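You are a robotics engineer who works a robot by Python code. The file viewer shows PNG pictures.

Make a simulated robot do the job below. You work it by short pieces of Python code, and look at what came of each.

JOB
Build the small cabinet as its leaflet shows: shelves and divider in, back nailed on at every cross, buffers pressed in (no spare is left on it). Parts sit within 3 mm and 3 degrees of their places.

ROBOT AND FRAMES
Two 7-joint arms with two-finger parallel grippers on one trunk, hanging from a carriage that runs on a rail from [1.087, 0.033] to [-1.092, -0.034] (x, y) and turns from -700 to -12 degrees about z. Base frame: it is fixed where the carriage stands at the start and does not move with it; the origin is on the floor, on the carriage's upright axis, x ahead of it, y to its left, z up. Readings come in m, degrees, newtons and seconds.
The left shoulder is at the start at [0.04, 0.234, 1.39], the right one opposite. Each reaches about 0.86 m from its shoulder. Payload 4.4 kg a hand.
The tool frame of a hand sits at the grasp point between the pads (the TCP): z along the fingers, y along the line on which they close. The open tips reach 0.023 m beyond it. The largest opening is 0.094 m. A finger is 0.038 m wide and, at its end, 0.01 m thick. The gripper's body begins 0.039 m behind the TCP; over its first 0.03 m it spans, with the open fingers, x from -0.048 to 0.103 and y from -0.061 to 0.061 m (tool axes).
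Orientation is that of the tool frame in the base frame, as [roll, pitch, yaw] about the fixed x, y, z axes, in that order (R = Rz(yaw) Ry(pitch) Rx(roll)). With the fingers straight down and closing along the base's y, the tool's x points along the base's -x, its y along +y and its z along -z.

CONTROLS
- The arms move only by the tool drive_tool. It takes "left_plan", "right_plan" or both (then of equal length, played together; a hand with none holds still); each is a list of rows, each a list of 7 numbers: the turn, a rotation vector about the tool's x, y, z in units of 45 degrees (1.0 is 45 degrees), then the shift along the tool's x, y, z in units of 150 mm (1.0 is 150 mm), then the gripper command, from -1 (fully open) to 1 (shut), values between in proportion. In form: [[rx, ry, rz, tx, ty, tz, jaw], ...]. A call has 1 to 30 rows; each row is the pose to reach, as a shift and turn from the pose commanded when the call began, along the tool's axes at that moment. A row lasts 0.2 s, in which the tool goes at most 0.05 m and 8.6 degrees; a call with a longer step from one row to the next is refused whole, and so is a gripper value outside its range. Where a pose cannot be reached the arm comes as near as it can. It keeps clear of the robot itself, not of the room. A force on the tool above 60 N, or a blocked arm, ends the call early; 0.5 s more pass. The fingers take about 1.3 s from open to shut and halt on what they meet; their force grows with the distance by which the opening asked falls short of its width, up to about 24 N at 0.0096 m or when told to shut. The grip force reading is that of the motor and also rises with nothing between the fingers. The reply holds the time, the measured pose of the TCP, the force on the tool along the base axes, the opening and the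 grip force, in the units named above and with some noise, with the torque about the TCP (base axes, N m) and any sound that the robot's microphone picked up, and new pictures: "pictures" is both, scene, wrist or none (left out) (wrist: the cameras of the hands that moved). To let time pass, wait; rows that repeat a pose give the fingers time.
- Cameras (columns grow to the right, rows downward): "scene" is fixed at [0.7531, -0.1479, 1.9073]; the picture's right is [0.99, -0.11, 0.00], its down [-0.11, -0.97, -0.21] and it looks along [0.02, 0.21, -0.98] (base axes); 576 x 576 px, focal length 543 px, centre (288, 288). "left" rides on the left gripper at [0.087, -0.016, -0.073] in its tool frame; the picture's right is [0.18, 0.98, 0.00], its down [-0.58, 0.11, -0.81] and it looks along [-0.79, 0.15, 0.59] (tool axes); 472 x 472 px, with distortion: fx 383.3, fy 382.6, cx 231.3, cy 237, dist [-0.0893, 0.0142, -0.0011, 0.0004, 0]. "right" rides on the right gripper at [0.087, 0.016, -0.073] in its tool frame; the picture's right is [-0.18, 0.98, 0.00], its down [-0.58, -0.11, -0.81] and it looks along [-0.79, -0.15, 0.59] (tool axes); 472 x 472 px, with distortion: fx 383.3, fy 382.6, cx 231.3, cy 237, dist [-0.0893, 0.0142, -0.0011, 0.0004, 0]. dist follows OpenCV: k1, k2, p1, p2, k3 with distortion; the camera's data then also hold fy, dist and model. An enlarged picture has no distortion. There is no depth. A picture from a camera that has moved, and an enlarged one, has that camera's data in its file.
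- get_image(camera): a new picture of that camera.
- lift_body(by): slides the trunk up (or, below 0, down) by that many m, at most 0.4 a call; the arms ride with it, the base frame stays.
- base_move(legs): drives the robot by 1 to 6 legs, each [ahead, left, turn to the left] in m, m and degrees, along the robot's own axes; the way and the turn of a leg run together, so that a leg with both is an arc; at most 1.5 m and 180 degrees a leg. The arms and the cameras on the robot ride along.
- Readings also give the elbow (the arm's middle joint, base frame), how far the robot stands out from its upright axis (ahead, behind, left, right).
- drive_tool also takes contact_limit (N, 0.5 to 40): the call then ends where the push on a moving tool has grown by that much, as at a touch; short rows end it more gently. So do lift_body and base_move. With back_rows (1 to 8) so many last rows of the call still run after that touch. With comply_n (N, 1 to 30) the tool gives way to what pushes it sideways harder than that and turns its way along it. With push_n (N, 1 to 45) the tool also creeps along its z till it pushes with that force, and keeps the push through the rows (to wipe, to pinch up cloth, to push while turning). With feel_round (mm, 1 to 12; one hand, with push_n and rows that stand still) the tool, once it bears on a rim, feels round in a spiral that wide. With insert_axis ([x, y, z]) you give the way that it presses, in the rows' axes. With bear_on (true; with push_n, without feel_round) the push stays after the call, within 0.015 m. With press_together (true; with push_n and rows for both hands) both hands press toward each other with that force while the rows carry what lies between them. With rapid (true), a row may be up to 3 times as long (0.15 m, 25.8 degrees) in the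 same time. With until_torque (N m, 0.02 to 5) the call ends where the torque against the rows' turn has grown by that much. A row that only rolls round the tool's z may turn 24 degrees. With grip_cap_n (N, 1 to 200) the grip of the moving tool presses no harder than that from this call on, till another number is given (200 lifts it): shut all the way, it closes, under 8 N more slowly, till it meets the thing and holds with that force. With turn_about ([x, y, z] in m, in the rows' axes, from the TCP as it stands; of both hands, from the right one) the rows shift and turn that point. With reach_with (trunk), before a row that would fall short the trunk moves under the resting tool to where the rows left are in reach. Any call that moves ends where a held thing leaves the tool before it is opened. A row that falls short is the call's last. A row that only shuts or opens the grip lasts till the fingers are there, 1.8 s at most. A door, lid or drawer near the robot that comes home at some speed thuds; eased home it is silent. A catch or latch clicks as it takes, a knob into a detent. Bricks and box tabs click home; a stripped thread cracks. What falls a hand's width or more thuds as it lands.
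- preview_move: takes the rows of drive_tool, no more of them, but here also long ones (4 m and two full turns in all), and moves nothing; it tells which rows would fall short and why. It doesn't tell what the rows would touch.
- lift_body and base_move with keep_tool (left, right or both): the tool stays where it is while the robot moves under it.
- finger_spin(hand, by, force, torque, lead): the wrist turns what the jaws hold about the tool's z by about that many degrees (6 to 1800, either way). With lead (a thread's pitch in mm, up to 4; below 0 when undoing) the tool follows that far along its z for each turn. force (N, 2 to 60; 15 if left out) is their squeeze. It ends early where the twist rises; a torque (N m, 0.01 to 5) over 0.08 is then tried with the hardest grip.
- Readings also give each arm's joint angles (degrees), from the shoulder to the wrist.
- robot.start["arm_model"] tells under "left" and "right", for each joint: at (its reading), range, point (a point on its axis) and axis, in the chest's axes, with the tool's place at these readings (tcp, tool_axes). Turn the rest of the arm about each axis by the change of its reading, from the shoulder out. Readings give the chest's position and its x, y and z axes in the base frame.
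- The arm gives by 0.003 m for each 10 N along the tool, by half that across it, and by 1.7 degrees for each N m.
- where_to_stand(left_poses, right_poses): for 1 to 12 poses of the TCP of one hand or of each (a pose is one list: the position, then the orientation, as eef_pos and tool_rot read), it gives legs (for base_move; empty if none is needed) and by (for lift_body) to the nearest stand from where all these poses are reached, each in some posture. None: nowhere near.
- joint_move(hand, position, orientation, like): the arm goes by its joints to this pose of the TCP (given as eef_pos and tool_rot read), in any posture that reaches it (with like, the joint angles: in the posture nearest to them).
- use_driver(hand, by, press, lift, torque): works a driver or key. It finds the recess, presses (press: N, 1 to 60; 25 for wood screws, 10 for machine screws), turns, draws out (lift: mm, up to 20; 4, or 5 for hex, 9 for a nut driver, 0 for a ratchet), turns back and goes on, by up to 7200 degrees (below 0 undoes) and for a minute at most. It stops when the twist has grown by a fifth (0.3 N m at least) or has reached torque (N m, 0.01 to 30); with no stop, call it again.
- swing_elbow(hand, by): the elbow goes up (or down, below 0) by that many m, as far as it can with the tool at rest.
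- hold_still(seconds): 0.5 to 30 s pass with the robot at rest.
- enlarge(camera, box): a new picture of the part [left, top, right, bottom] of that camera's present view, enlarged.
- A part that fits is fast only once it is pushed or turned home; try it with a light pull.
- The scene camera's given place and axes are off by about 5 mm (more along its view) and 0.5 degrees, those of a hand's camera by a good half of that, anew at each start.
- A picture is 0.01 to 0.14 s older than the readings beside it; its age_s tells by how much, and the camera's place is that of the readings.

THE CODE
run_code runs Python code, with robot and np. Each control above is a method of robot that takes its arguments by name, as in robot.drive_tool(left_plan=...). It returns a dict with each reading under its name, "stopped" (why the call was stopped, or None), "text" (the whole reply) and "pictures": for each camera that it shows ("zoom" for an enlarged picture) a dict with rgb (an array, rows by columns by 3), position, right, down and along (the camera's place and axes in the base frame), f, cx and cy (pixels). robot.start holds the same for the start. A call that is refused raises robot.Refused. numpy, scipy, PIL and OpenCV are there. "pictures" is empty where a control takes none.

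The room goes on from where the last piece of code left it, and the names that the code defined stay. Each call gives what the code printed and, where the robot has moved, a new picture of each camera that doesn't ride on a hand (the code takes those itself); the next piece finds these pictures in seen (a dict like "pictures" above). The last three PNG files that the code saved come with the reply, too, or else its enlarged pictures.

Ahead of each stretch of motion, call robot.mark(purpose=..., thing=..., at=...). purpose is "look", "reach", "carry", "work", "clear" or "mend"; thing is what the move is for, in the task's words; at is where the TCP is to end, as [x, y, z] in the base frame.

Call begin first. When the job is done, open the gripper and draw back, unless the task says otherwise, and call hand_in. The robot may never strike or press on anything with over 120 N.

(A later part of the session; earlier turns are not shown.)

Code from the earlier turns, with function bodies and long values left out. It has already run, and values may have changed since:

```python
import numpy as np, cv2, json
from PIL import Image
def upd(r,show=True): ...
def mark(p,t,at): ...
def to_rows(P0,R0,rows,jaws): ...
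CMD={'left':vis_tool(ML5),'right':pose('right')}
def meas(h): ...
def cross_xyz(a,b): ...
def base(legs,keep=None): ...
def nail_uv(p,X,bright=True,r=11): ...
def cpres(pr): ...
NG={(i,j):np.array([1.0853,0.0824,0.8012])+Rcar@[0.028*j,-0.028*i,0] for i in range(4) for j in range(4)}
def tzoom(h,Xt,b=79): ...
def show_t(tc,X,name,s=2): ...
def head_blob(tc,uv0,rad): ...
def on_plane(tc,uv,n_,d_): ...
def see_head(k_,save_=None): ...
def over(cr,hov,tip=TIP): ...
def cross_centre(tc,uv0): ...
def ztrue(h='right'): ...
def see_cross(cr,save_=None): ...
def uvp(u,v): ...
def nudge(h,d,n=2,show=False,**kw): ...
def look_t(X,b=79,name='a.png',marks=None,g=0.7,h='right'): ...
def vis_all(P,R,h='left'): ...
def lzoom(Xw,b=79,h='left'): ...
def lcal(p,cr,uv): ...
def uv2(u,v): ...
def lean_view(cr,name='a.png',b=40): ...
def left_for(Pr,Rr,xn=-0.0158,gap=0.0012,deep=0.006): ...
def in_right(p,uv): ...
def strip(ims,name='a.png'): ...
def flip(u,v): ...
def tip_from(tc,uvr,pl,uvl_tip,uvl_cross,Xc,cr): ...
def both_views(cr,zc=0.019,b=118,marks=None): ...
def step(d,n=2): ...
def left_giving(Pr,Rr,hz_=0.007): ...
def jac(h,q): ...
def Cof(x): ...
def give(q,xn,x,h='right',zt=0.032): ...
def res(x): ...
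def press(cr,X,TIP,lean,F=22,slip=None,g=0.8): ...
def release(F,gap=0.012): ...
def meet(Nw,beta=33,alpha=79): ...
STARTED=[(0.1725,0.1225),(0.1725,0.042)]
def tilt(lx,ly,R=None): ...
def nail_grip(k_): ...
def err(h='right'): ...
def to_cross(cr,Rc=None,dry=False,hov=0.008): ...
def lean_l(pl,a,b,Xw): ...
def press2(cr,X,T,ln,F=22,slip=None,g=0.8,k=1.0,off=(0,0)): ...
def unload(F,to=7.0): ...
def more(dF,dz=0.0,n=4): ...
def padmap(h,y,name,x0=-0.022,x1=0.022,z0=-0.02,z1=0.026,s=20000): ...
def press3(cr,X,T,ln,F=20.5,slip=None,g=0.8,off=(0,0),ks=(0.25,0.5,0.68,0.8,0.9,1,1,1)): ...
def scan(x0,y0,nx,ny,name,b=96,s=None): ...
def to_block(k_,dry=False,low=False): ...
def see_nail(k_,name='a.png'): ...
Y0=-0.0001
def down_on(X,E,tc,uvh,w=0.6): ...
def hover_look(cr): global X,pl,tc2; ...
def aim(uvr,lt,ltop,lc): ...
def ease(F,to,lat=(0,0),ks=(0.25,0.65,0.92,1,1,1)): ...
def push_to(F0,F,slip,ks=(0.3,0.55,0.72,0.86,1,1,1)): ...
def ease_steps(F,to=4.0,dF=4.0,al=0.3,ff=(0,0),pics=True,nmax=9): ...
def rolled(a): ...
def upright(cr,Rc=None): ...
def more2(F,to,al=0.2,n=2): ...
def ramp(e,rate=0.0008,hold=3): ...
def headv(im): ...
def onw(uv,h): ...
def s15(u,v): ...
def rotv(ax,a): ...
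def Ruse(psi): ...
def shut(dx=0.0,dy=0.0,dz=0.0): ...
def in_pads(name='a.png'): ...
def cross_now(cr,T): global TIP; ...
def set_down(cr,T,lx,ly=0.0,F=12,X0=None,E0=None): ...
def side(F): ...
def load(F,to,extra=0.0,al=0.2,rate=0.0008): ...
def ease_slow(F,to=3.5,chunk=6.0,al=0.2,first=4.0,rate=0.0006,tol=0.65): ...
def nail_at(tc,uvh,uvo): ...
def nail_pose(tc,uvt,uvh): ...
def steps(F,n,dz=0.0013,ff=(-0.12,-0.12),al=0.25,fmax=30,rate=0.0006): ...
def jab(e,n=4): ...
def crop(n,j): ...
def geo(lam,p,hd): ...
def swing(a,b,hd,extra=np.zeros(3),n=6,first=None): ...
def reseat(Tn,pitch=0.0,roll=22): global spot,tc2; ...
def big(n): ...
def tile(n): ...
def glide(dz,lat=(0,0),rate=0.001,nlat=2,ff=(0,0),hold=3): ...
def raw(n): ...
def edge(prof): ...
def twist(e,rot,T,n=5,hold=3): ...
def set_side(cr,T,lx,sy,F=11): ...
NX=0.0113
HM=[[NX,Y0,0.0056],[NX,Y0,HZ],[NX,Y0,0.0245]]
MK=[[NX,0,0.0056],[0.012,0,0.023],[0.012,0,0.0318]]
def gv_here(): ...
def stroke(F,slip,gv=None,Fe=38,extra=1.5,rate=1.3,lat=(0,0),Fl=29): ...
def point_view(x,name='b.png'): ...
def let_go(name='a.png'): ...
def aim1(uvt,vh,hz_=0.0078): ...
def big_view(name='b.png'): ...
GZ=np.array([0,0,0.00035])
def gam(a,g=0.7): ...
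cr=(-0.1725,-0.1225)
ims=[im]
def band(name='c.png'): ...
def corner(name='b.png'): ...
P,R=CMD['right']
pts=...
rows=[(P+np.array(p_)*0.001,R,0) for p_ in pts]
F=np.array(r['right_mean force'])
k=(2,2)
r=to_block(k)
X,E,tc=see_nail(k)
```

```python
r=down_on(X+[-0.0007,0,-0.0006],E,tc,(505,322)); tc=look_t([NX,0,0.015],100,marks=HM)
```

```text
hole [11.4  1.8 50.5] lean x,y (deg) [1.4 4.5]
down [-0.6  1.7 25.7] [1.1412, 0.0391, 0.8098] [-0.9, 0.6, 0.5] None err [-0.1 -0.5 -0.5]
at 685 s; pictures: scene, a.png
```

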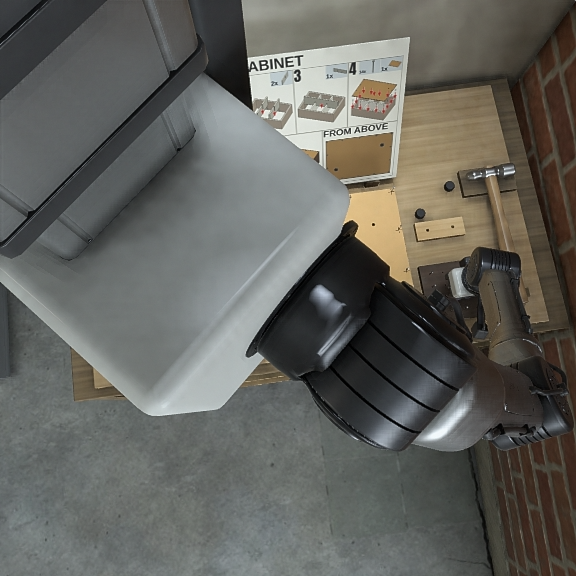

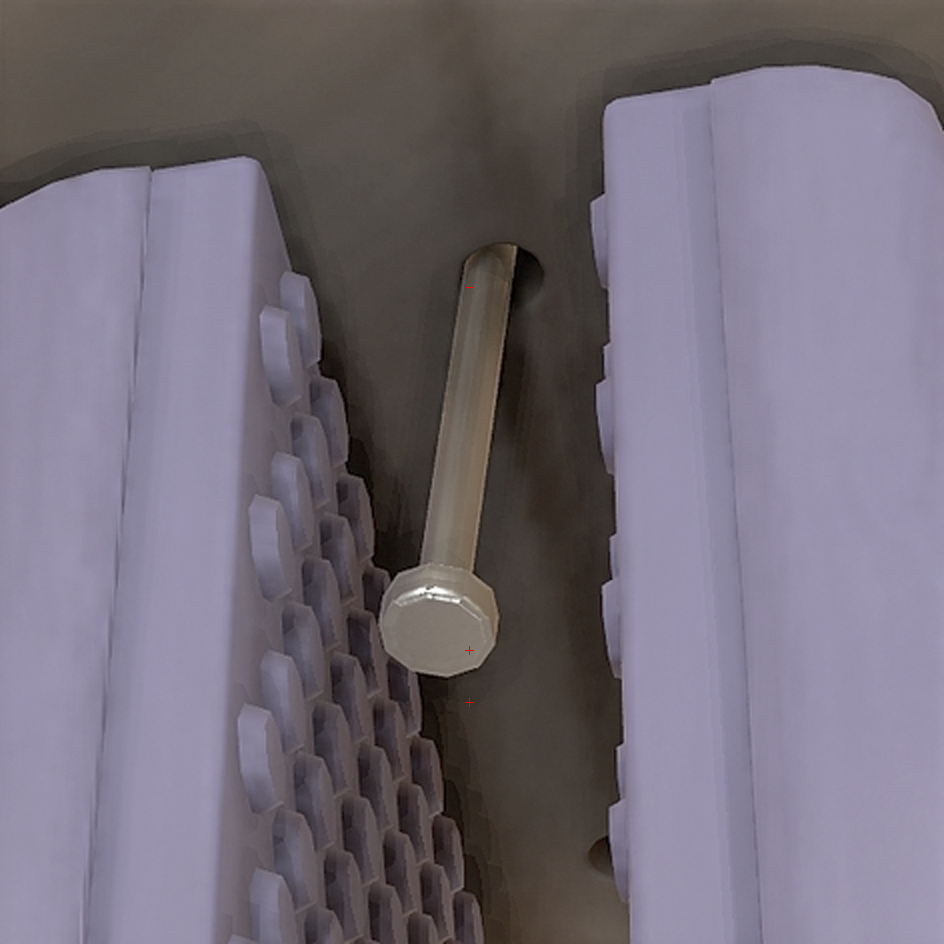

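```python
nail_at(tc,(439,634),(503,274))
r=shut(); assert r['right_finger_gap']>0.0015
TIP=np.array([0.0115,0.0003,0.0345]); cr=(-0.1725,-0.042)
r=to_cross(cr,hov=0.008); hover_look(cr)
```

```text
z 8.6 head [11.3 -1.   8.6] hole [11.   1.  25.3]
z 7.8 head [12.1 -0.9  7.8] hole [11.6  1.1 24.5]
z 8.5 head [11.4 -1.   8.5] hole [11.1  1.  25.2]
shut 0.0023 23.8 [-0.4, -0.7, 0.2]
sim 22 rows q [ -3.  15. -84. 105.  -2. -90.  35.] elb [ 0.861 -0.186  1.122] err 0.0 0.0 margin 20.0 j 6 {}
t=690.9 stopped=None base=[0.6417, 0.0219, 42.7] chest_z=1.4905
 right: p=[0.6669, 0.0734, 0.9263] rot=[-179.7, -0.1, -87.9] F=[0.4, 0.1, 0.3] T=[0.02, 0.0, 0.01] gap=0.0023 grip=23.7 q=[-2.9, 15.3, -83.9, 105.1, -1.5, -89.8, 34.9] elb=[0.8634, -0.1871, 1.1214]
 extra: {"right joints allow a turn about the tool's z of": [150.0, -270.0]}
err [ 0.8 -1.5  1. ]
cross in tool [ 9.1  2.5 41.8] expected [11.5  0.3 41.8] score 0.74
at 691 s; pictures: scene, b.png, a.png
```

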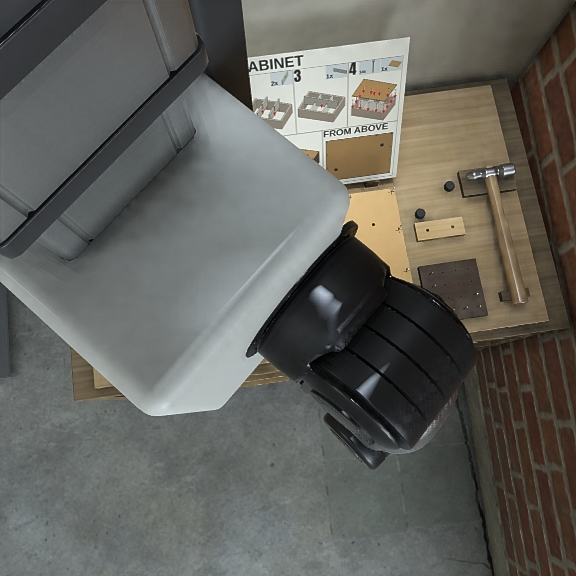

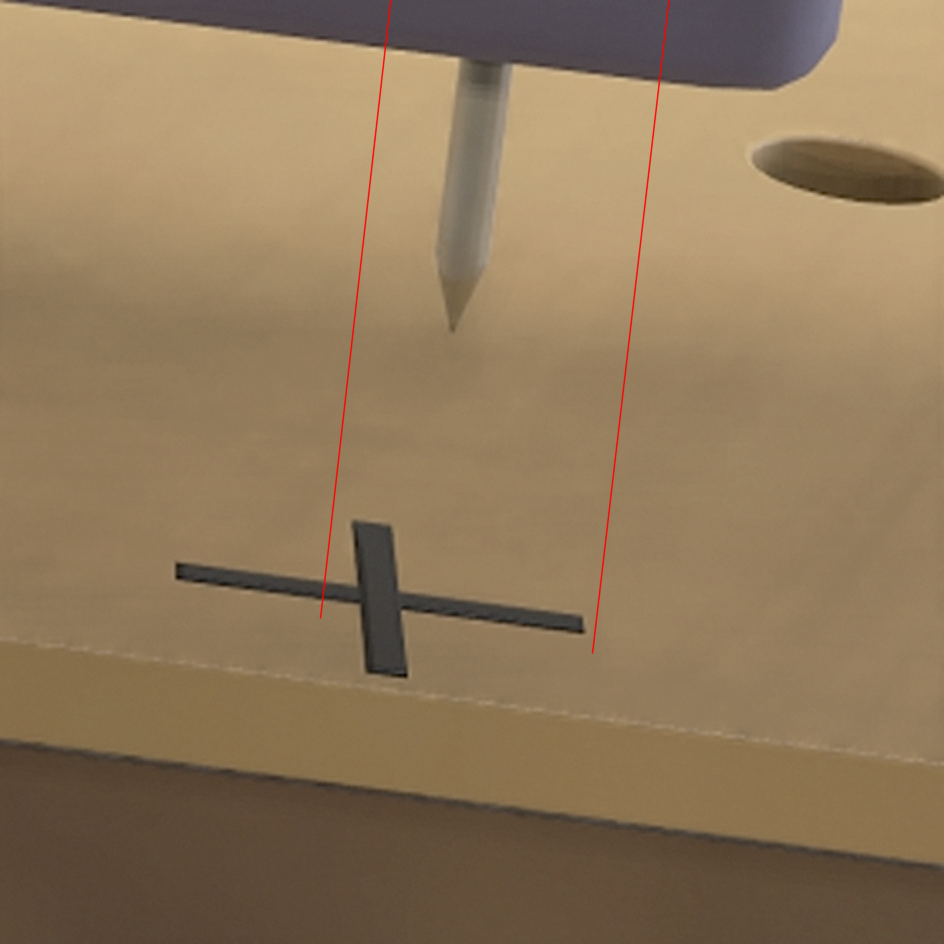

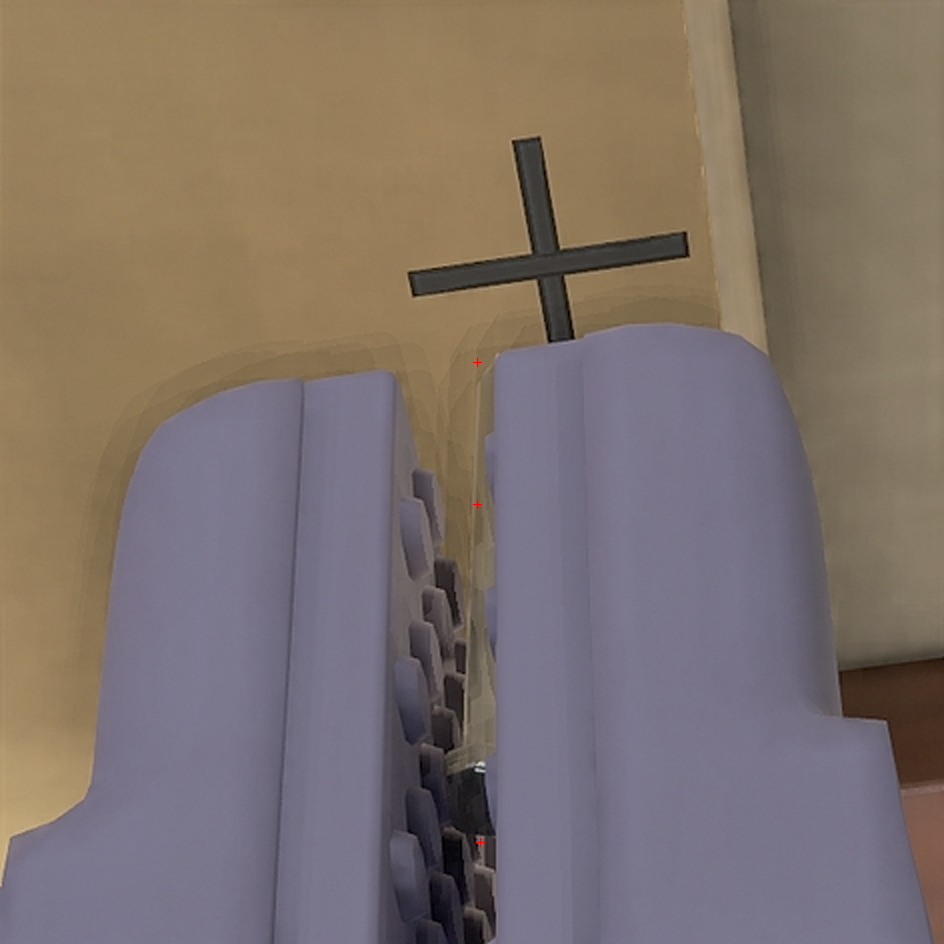

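```python
T1,lx1=aim1((497,350),766,0.0085); T_,lx=aim((497,350),(452,332),(486,64),(380,600))
GV=gv_here(); print(GV*1000)
F,im=set_side(cr,T_,lx,(T_[1]-Y0)*1000*0.6,F=15.5); ims=[im]; strip(ims); pl=lean_view(cr,'b.png',50)
```

```text
tip [10.31  0.51 34.7 ] cross [ 9.06  2.5  41.78] lean -0.2
tip [10.52  0.53 34.22] cross [ 9.06  2.5  41.78] lean -0.7
[-0.0452  0.0629  0.3681]
near: cross-tip (world) [-1.  -0.6 -4.3] err [ 0.3 -0.6 -1.5] 0.73 [0.0, -0.2, 0.4]
down F [ 0.18 -0.52 13.9 ] head 601
at 694 s; pictures: scene, a.png, b.png
```

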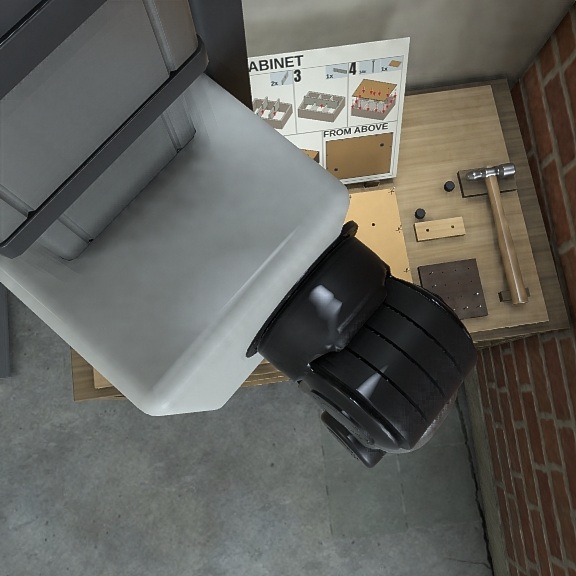

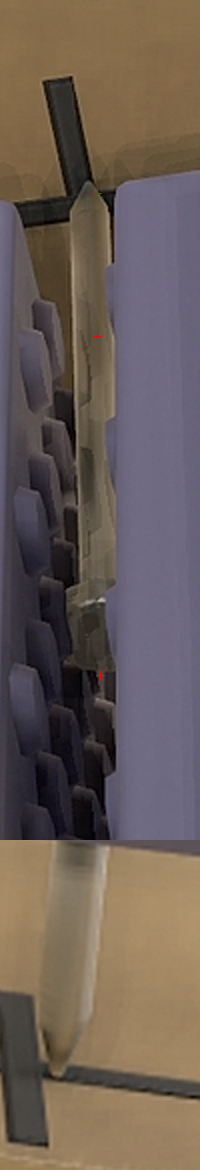

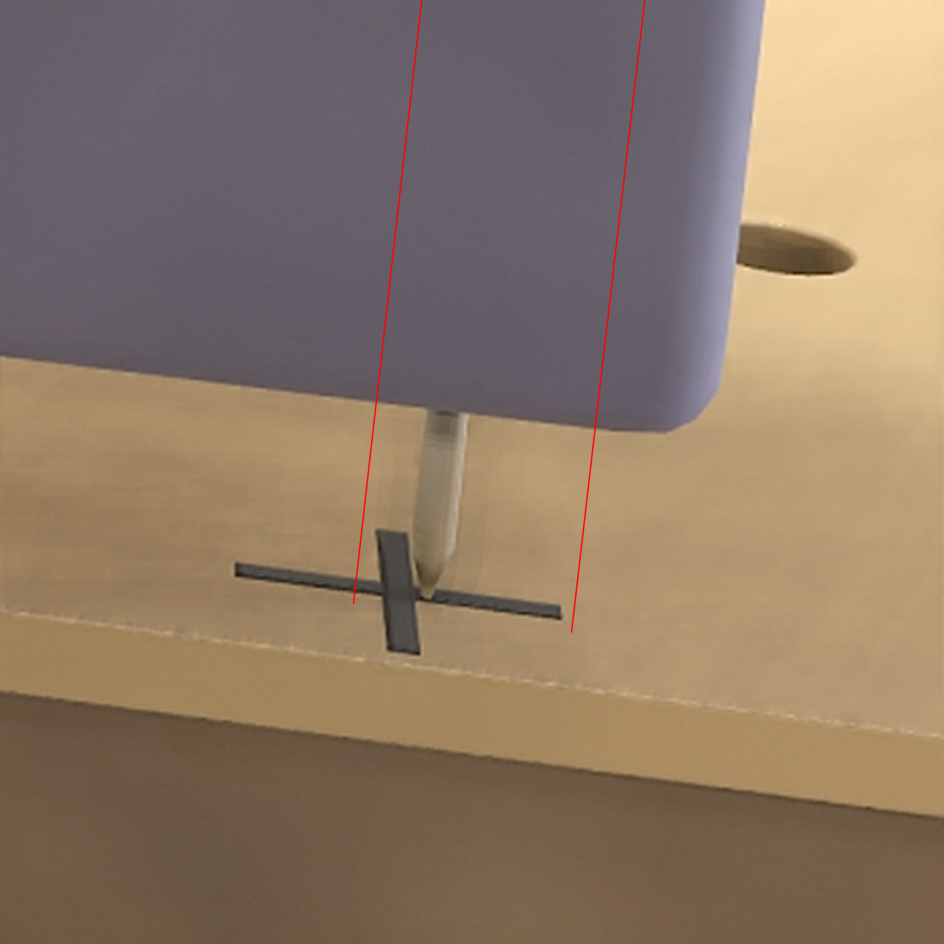

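```python
F=stroke(F,2.4,gv=GZ,lat=(0.0,-0.6),extra=2.8,rate=1.4); strip(ims); tc3=point_view(0.0105)
```

```text
stroke [  0.   -0.6 -16.2] F [ 2.22 -5.2  34.26] z 0.9067 head 806
at 697 s; pictures: scene, a.png, b.png
```

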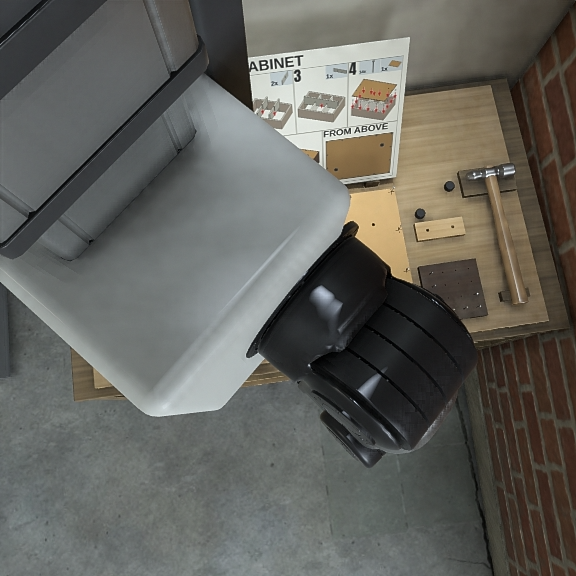

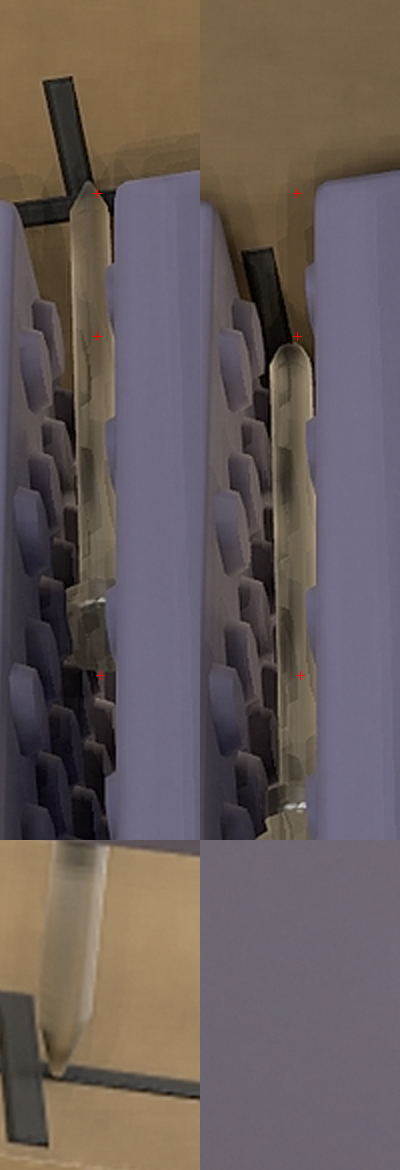

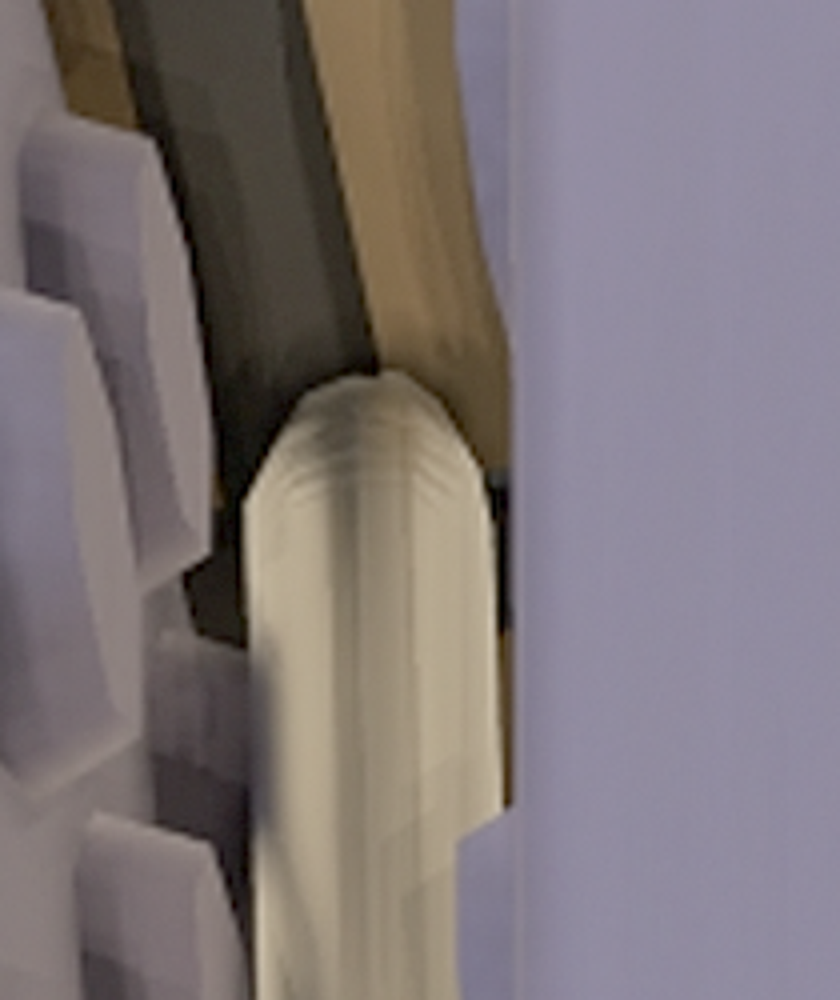

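```python
tc2=let_go()
```

```text
698.2 [0.6643, 0.0747, 0.9072] [-0.1, -0.2, -0.7] None []
at 698 s; pictures: scene, a.png
```

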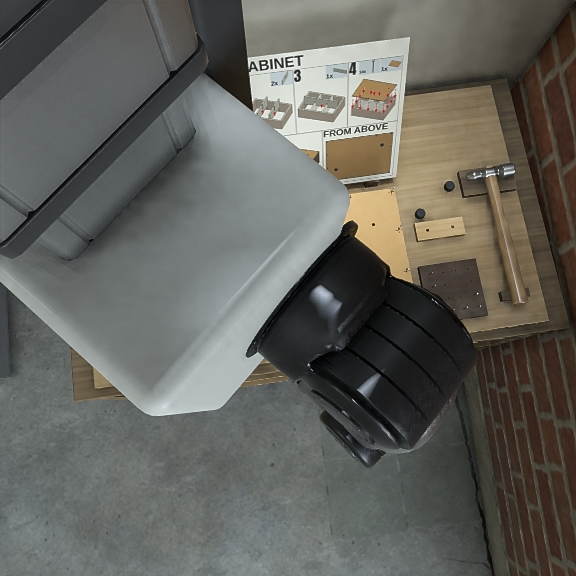

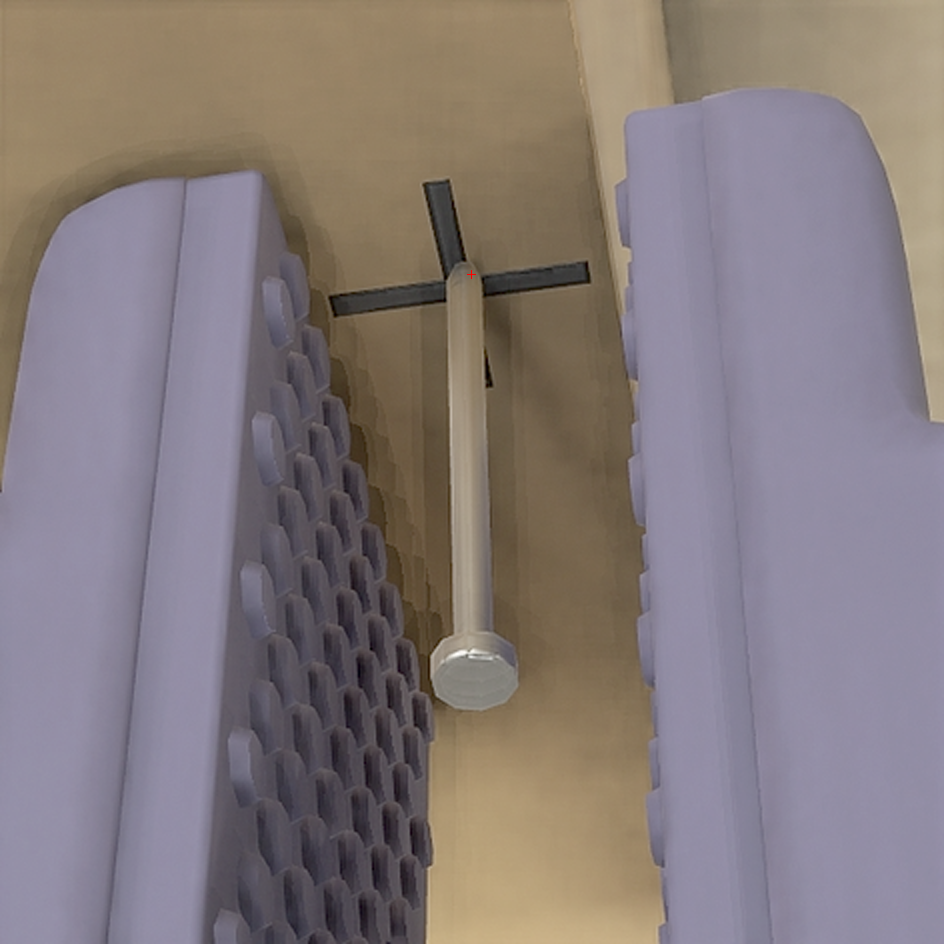

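```python
STARTED.append(cr); k=(2,3); r=to_block(k); X,E,tc=see_nail(k); pl=lean_view(cr,'b.png',80)
```

```text
sim 22 rows q [ 22.  38. -62.  66.  49. -54. -21.] elb [ 1.066 -0.188  1.207] err 0.0 0.0 margin 20.0 j 6 {}
at block [1.1707, 0.0394, 0.8377] None
err [ 1.  -0.7 -2.8] head in tool [10.3  0.7 35.9] expected [10.3  0.7 35.9] dia None
at 703 s; pictures: scene, a.png, b.png
```

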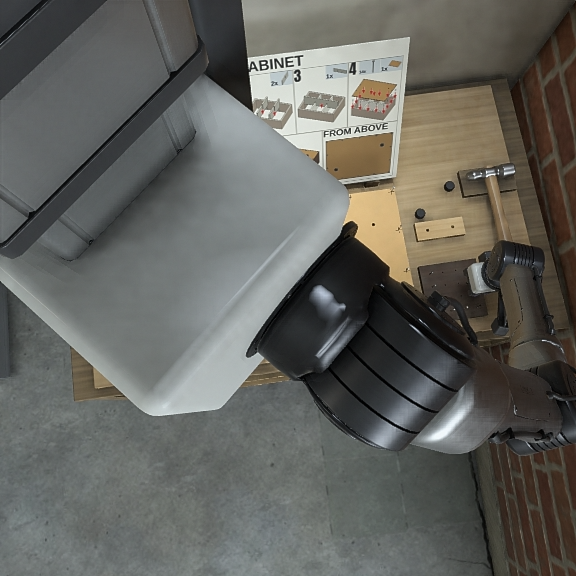

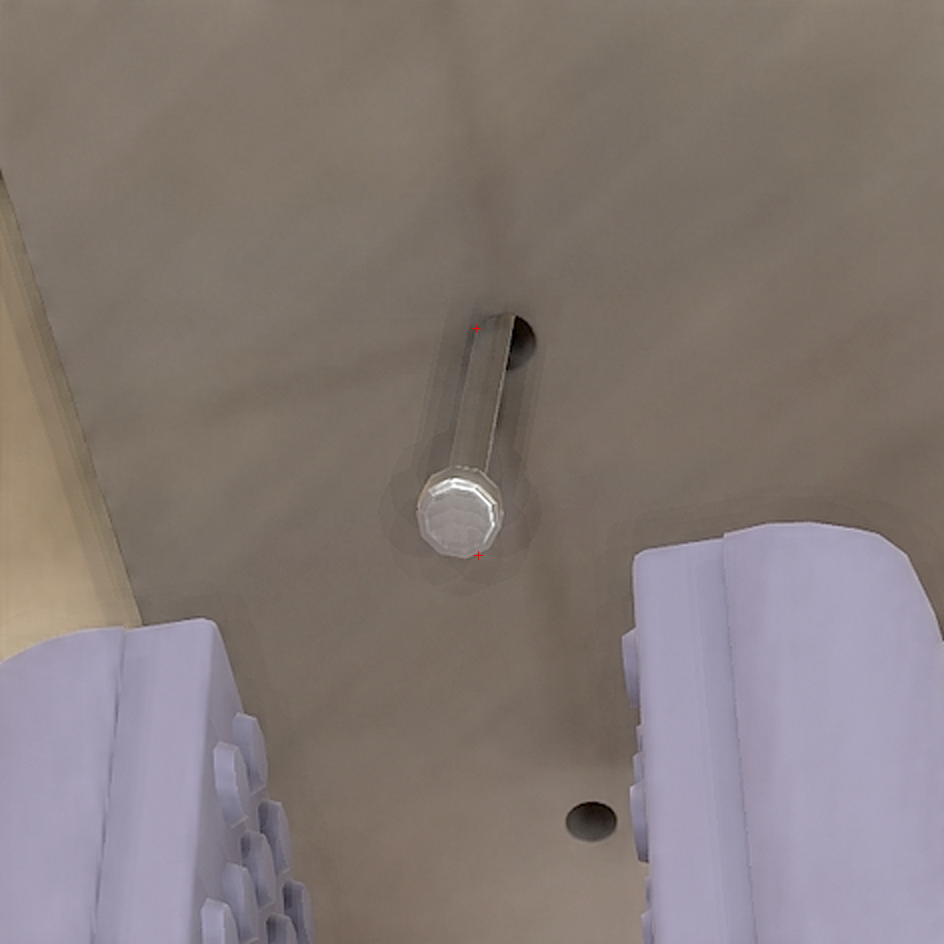

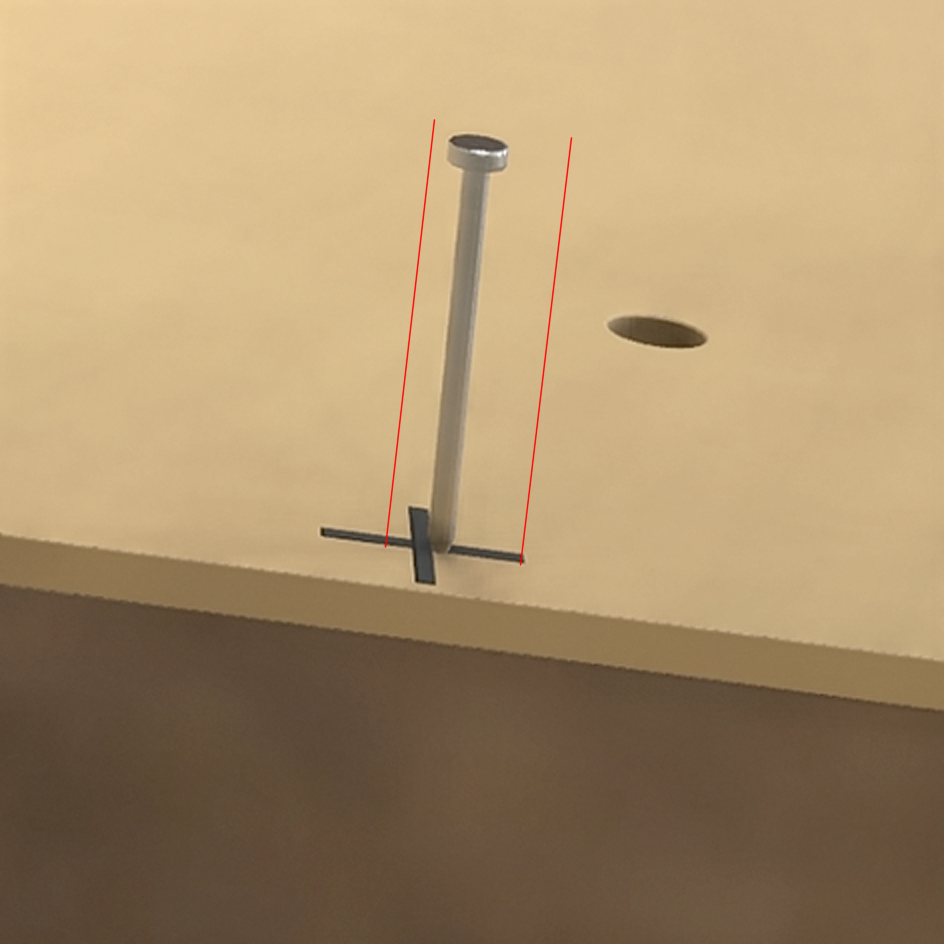

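```python
X=on_plane(tc,uv2(459,517),np.array([0,0,1.]),X[2]); print(X*1000)
r=down_on(X+[-0.0004,0,-0.0004],E,tc,(507,343)); tc=look_t([NX,0,0.015],100,marks=HM)
```

```text
[12.3079  0.2799 35.9262]
hole [ 9.6  2.  52.2] lean x,y (deg) [-5.   3.8]
down [ 1.2  1.7 26.6] [1.1685, 0.0378, 0.8123] [0.7, -0.3, 0.0] None err [ 1.5  0.7 -4.5]
at 705 s; pictures: scene, a.png
```

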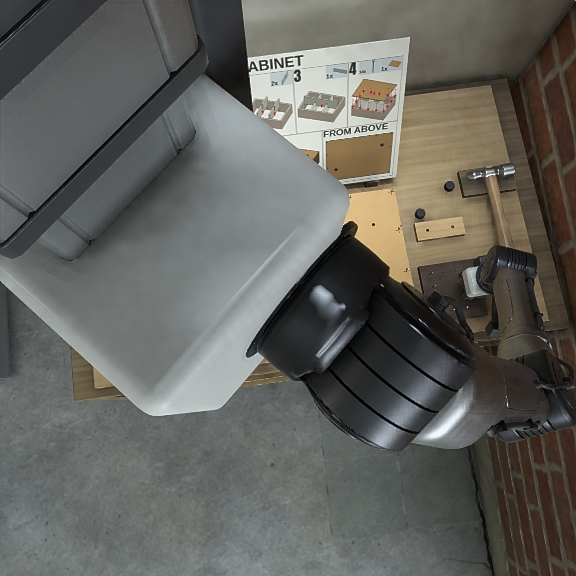

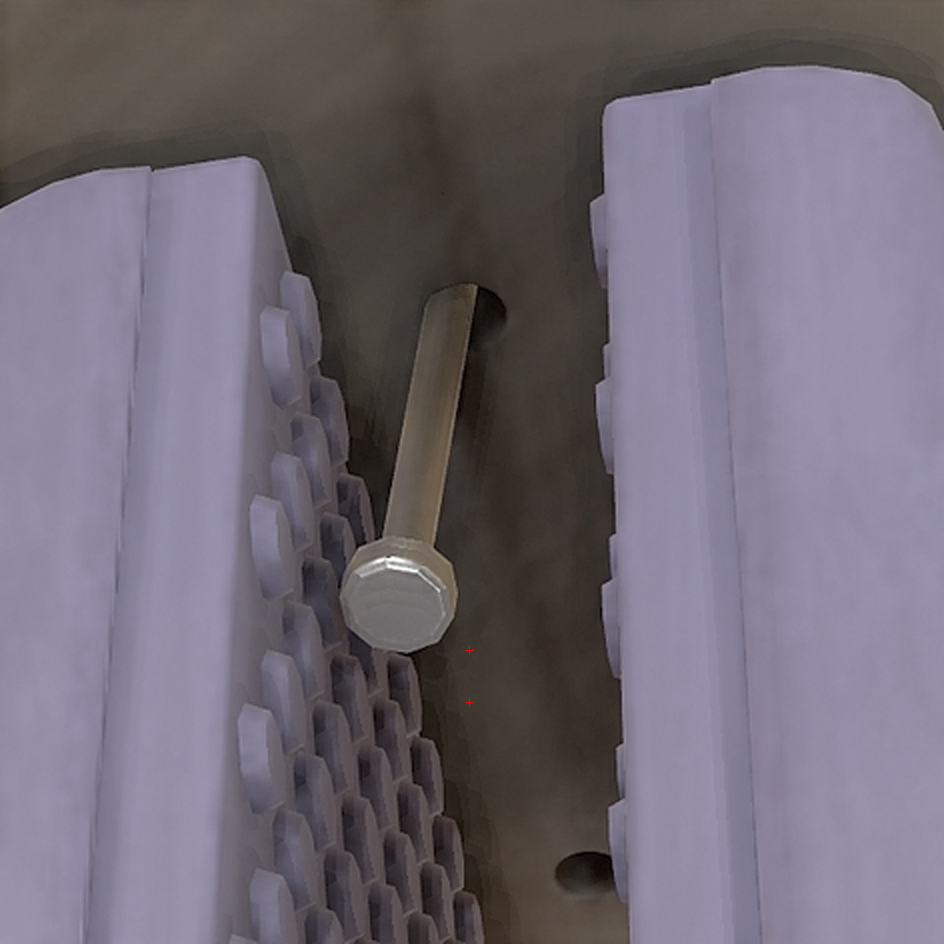

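```python
nail_at(tc,(398,609),(466,315))
P,R=CMD['right']; CMD['right']=(P+[0,0,0.003],R)
r=shut(-0.8,-0.4,2.4); assert r['right_finger_gap']>0.0015
Pm=np.mean([x[0] for x in meas('right')],0); hz_=Pm[2]-NG[k][2]; print('head z',hz_)
TIP=np.array([0.0095,0.0,hz_+0.026]); cr=(-0.1725,0.042)
r=to_cross(cr,hov=0.008); hover_look(cr)
```

```text
z 11.8 head [ 9.6 -2.6 11.8] hole [ 7.1 -1.  28.5]
z 7.8 head [13.3 -1.9  7.8] hole [10.2 -0.4 24.5]
z 8.5 head [12.6 -2.   8.5] hole [ 9.7 -0.5 25.2]
shut 0.002 23.1 [-2.0, -0.5, 2.6]
head z 0.008466301371962026
sim 24 rows q [  4.   6. -83.  96.   5. -91.  34.] elb [ 0.853 -0.108  1.117] err 0.0 0.0 margin 18.0 j 6 {}
t=710.5 stopped=None base=[0.6417, 0.0219, 42.7] chest_z=1.4907
 right: p=[0.6613, 0.1541, 0.9253] rot=[-179.8, -0.2, -88.1] F=[0.3, 0.4, -0.8] T=[-0.01, 0.0, 0.0] gap=0.002 grip=23.7 q=[3.2, 5.4, -82.6, 95.2, 3.8, -90.5, 33.6] elb=[0.8484, -0.1092, 1.1149]
 extra: {"right joints allow a turn about the tool's z of": [120.0, -260.0]}
err [1.6 1.5 2.9]
cross in tool [ 6.8 -1.1 40.3] expected [ 9.5 -0.  40.3] score 0.67
at 711 s; pictures: scene, b.png, a.png
```

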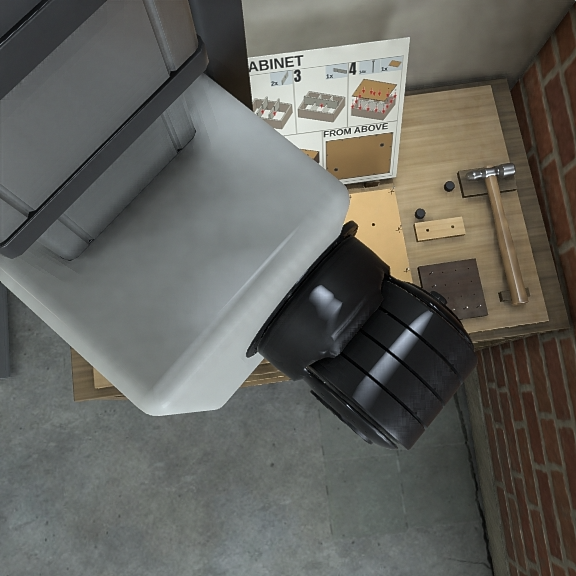

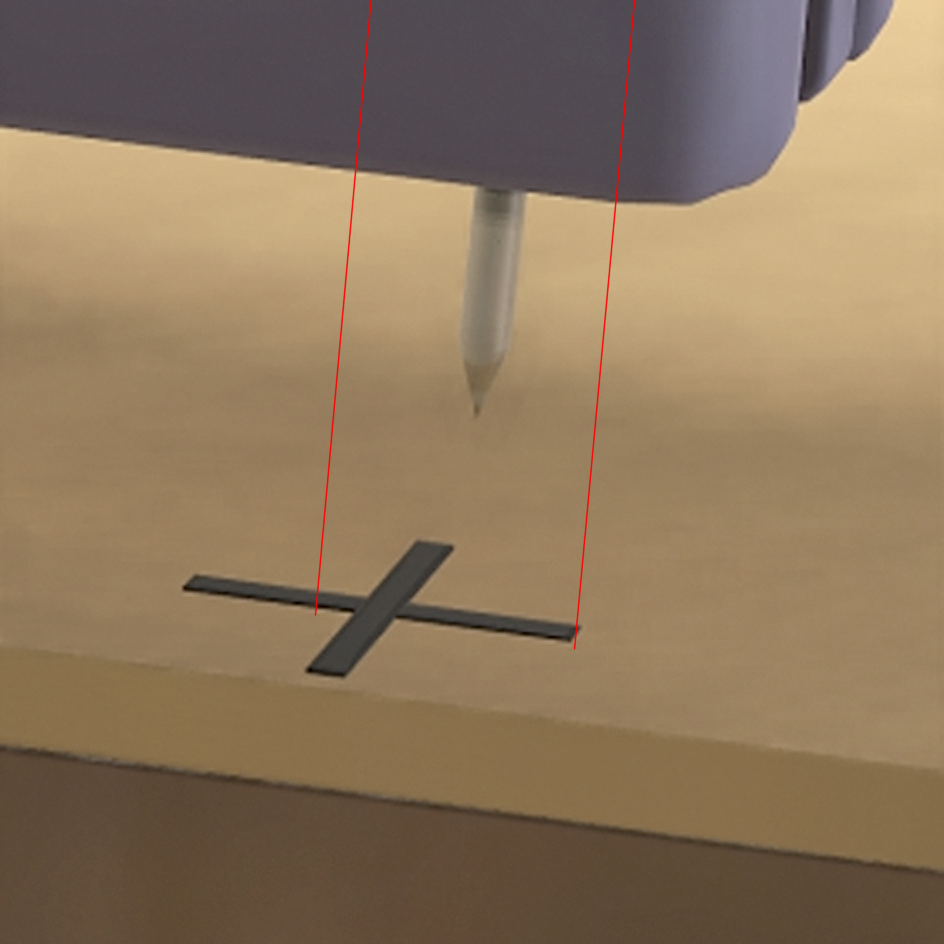

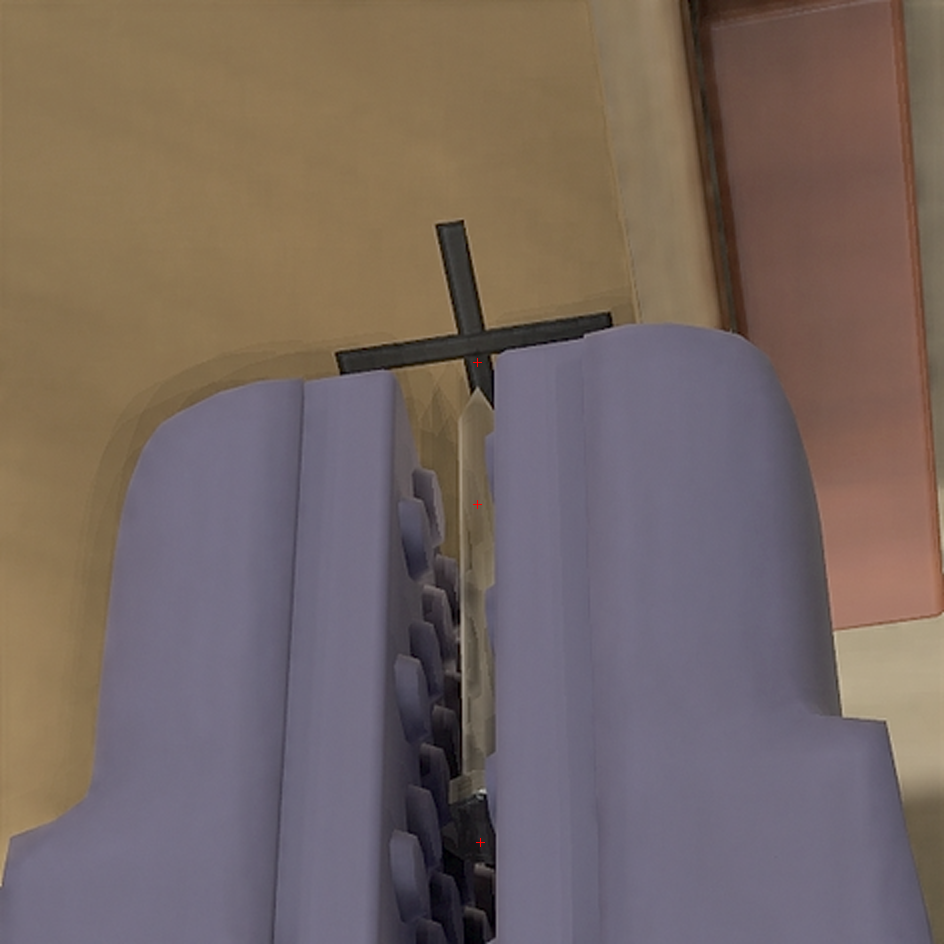

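```python
T1,lx1=aim1((477,388),795,0.0074); T_,lx=aim((477,388),(476,418),(500,190),(381,608))
GV=gv_here(); print(GV*1000)
F,im=set_side(cr,T_,lx,(T_[1]-Y0)*1000*0.6,F=15.0); ims=[im]; strip(ims); pl=lean_view(cr,'b.png',50)
```

```text
tip [ 9.43 -0.48 33.59] cross [ 6.79 -1.09 40.3 ] lean -1.2
tip [ 9.25 -0.52 33.88] cross [ 6.79 -1.09 40.3 ] lean -0.8
[-0.0472  0.0932  0.3874]
near: cross-tip (world) [ 0.  -0.5 -3.4] err [-0.1  0.8 -0.4] 0.72 [-0.3, -0.3, 0.6]
down F [-0.28 -0.43 10.84] head 471
at 713 s; pictures: scene, a.png, b.png
```

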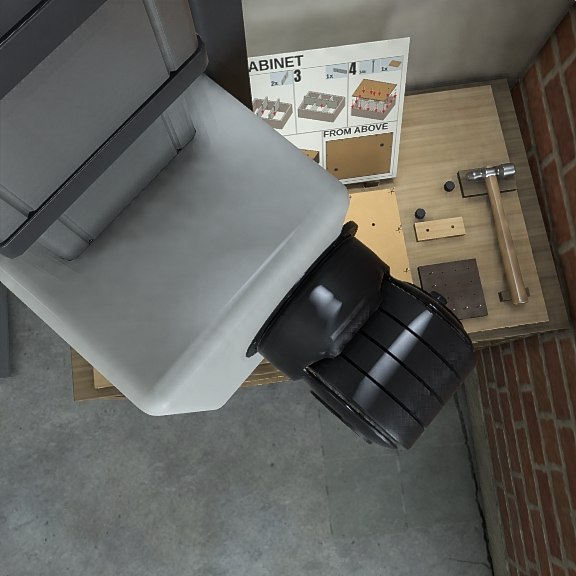

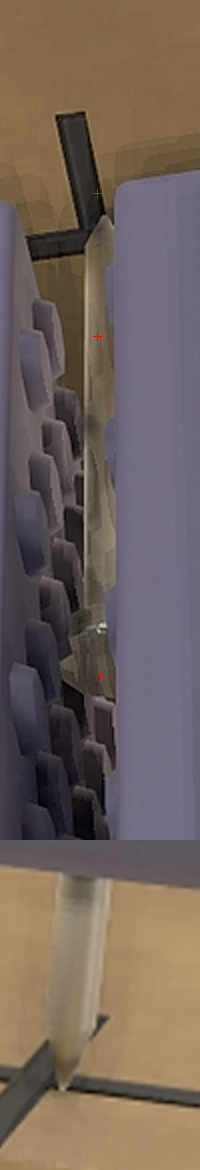

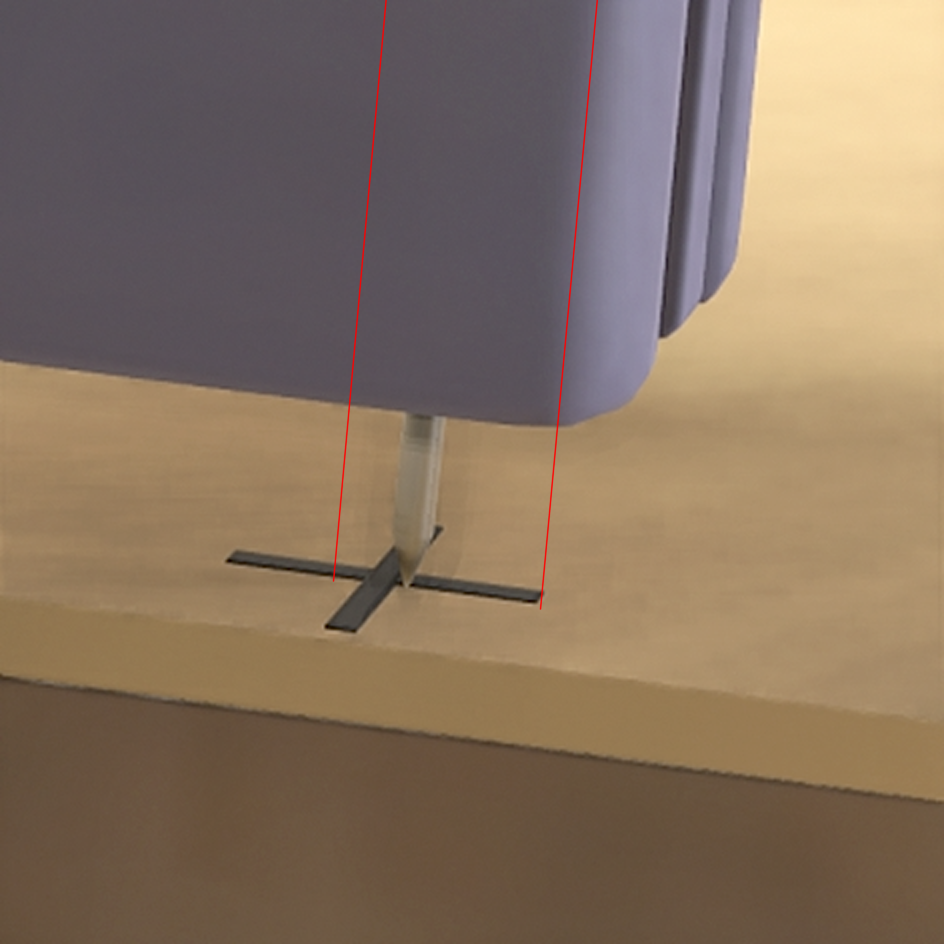

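```python
GZ=np.array([0,0,0.00038])
F=stroke(F,2.2,gv=GZ,lat=(-0.2,0.0),extra=0.3,rate=1.35); strip(ims); tc3=point_view(0.0095)
```

```text
stroke [ -0.2   0.  -15.4] F [ 1.85 -0.63 24.98] z 0.9071 head 839
at 716 s; pictures: scene, a.png, b.png
```

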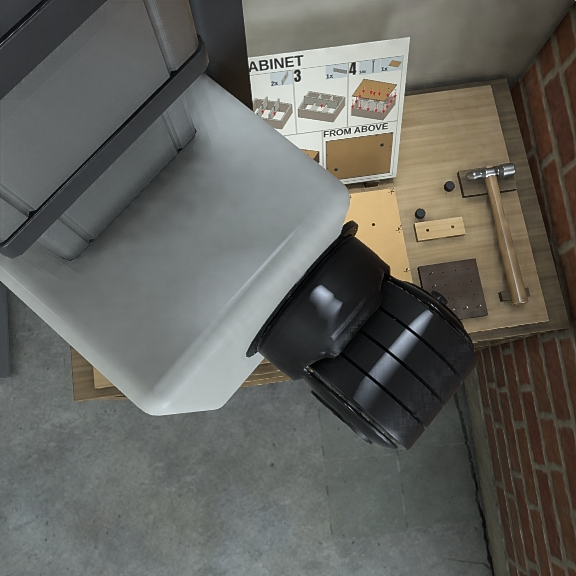

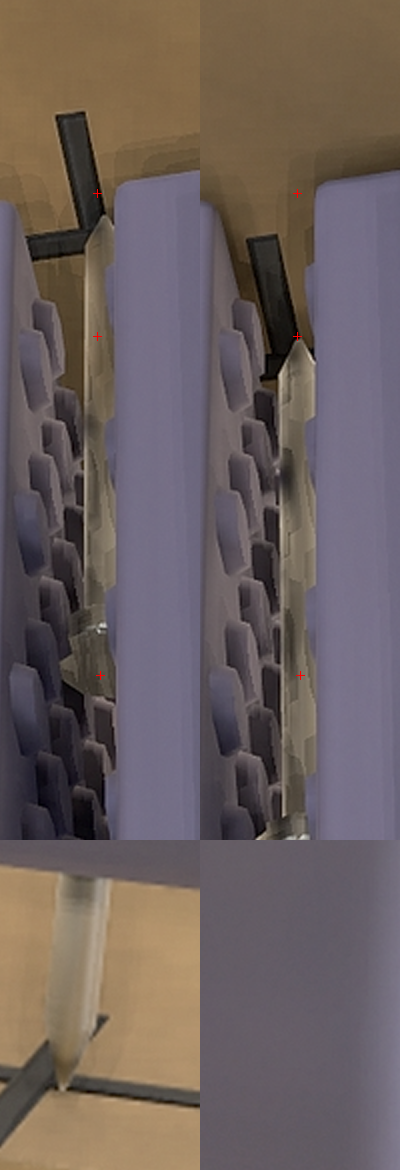

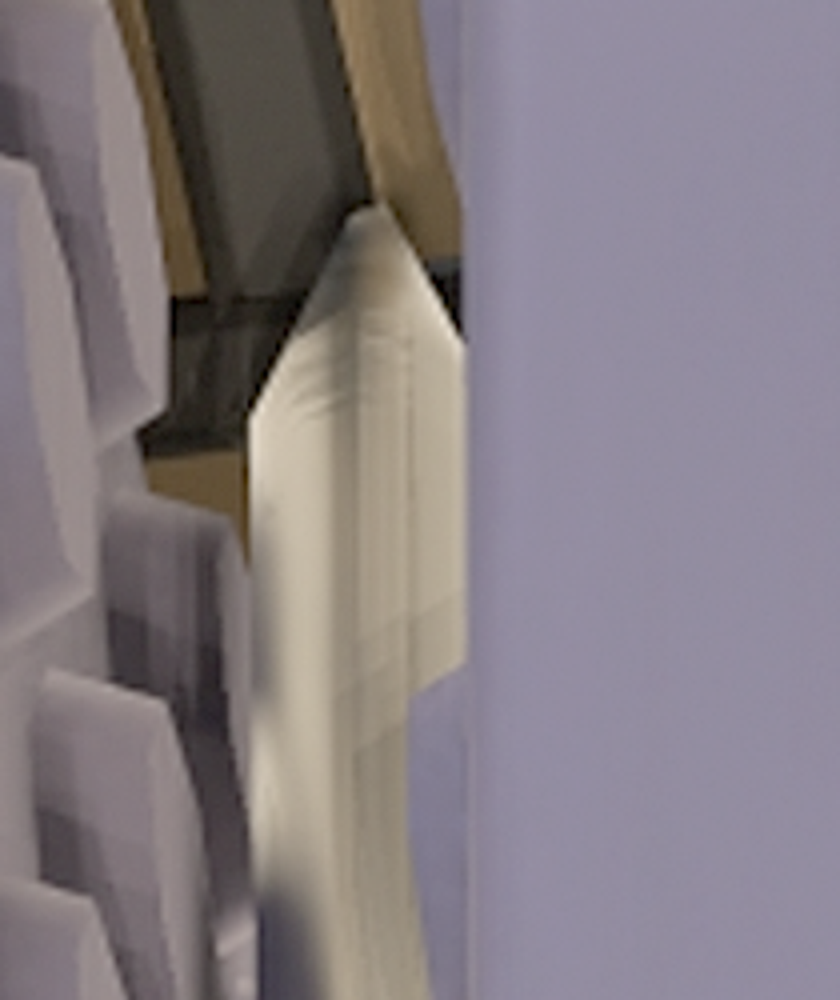

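```python
tc2=look_t([0.010,0,0.010],118,'a.png',marks=[[0.0095,Y0,-0.0025],[0.0095,Y0,0.0235]])
```

```text
at 716 s; pictures: a.png
```

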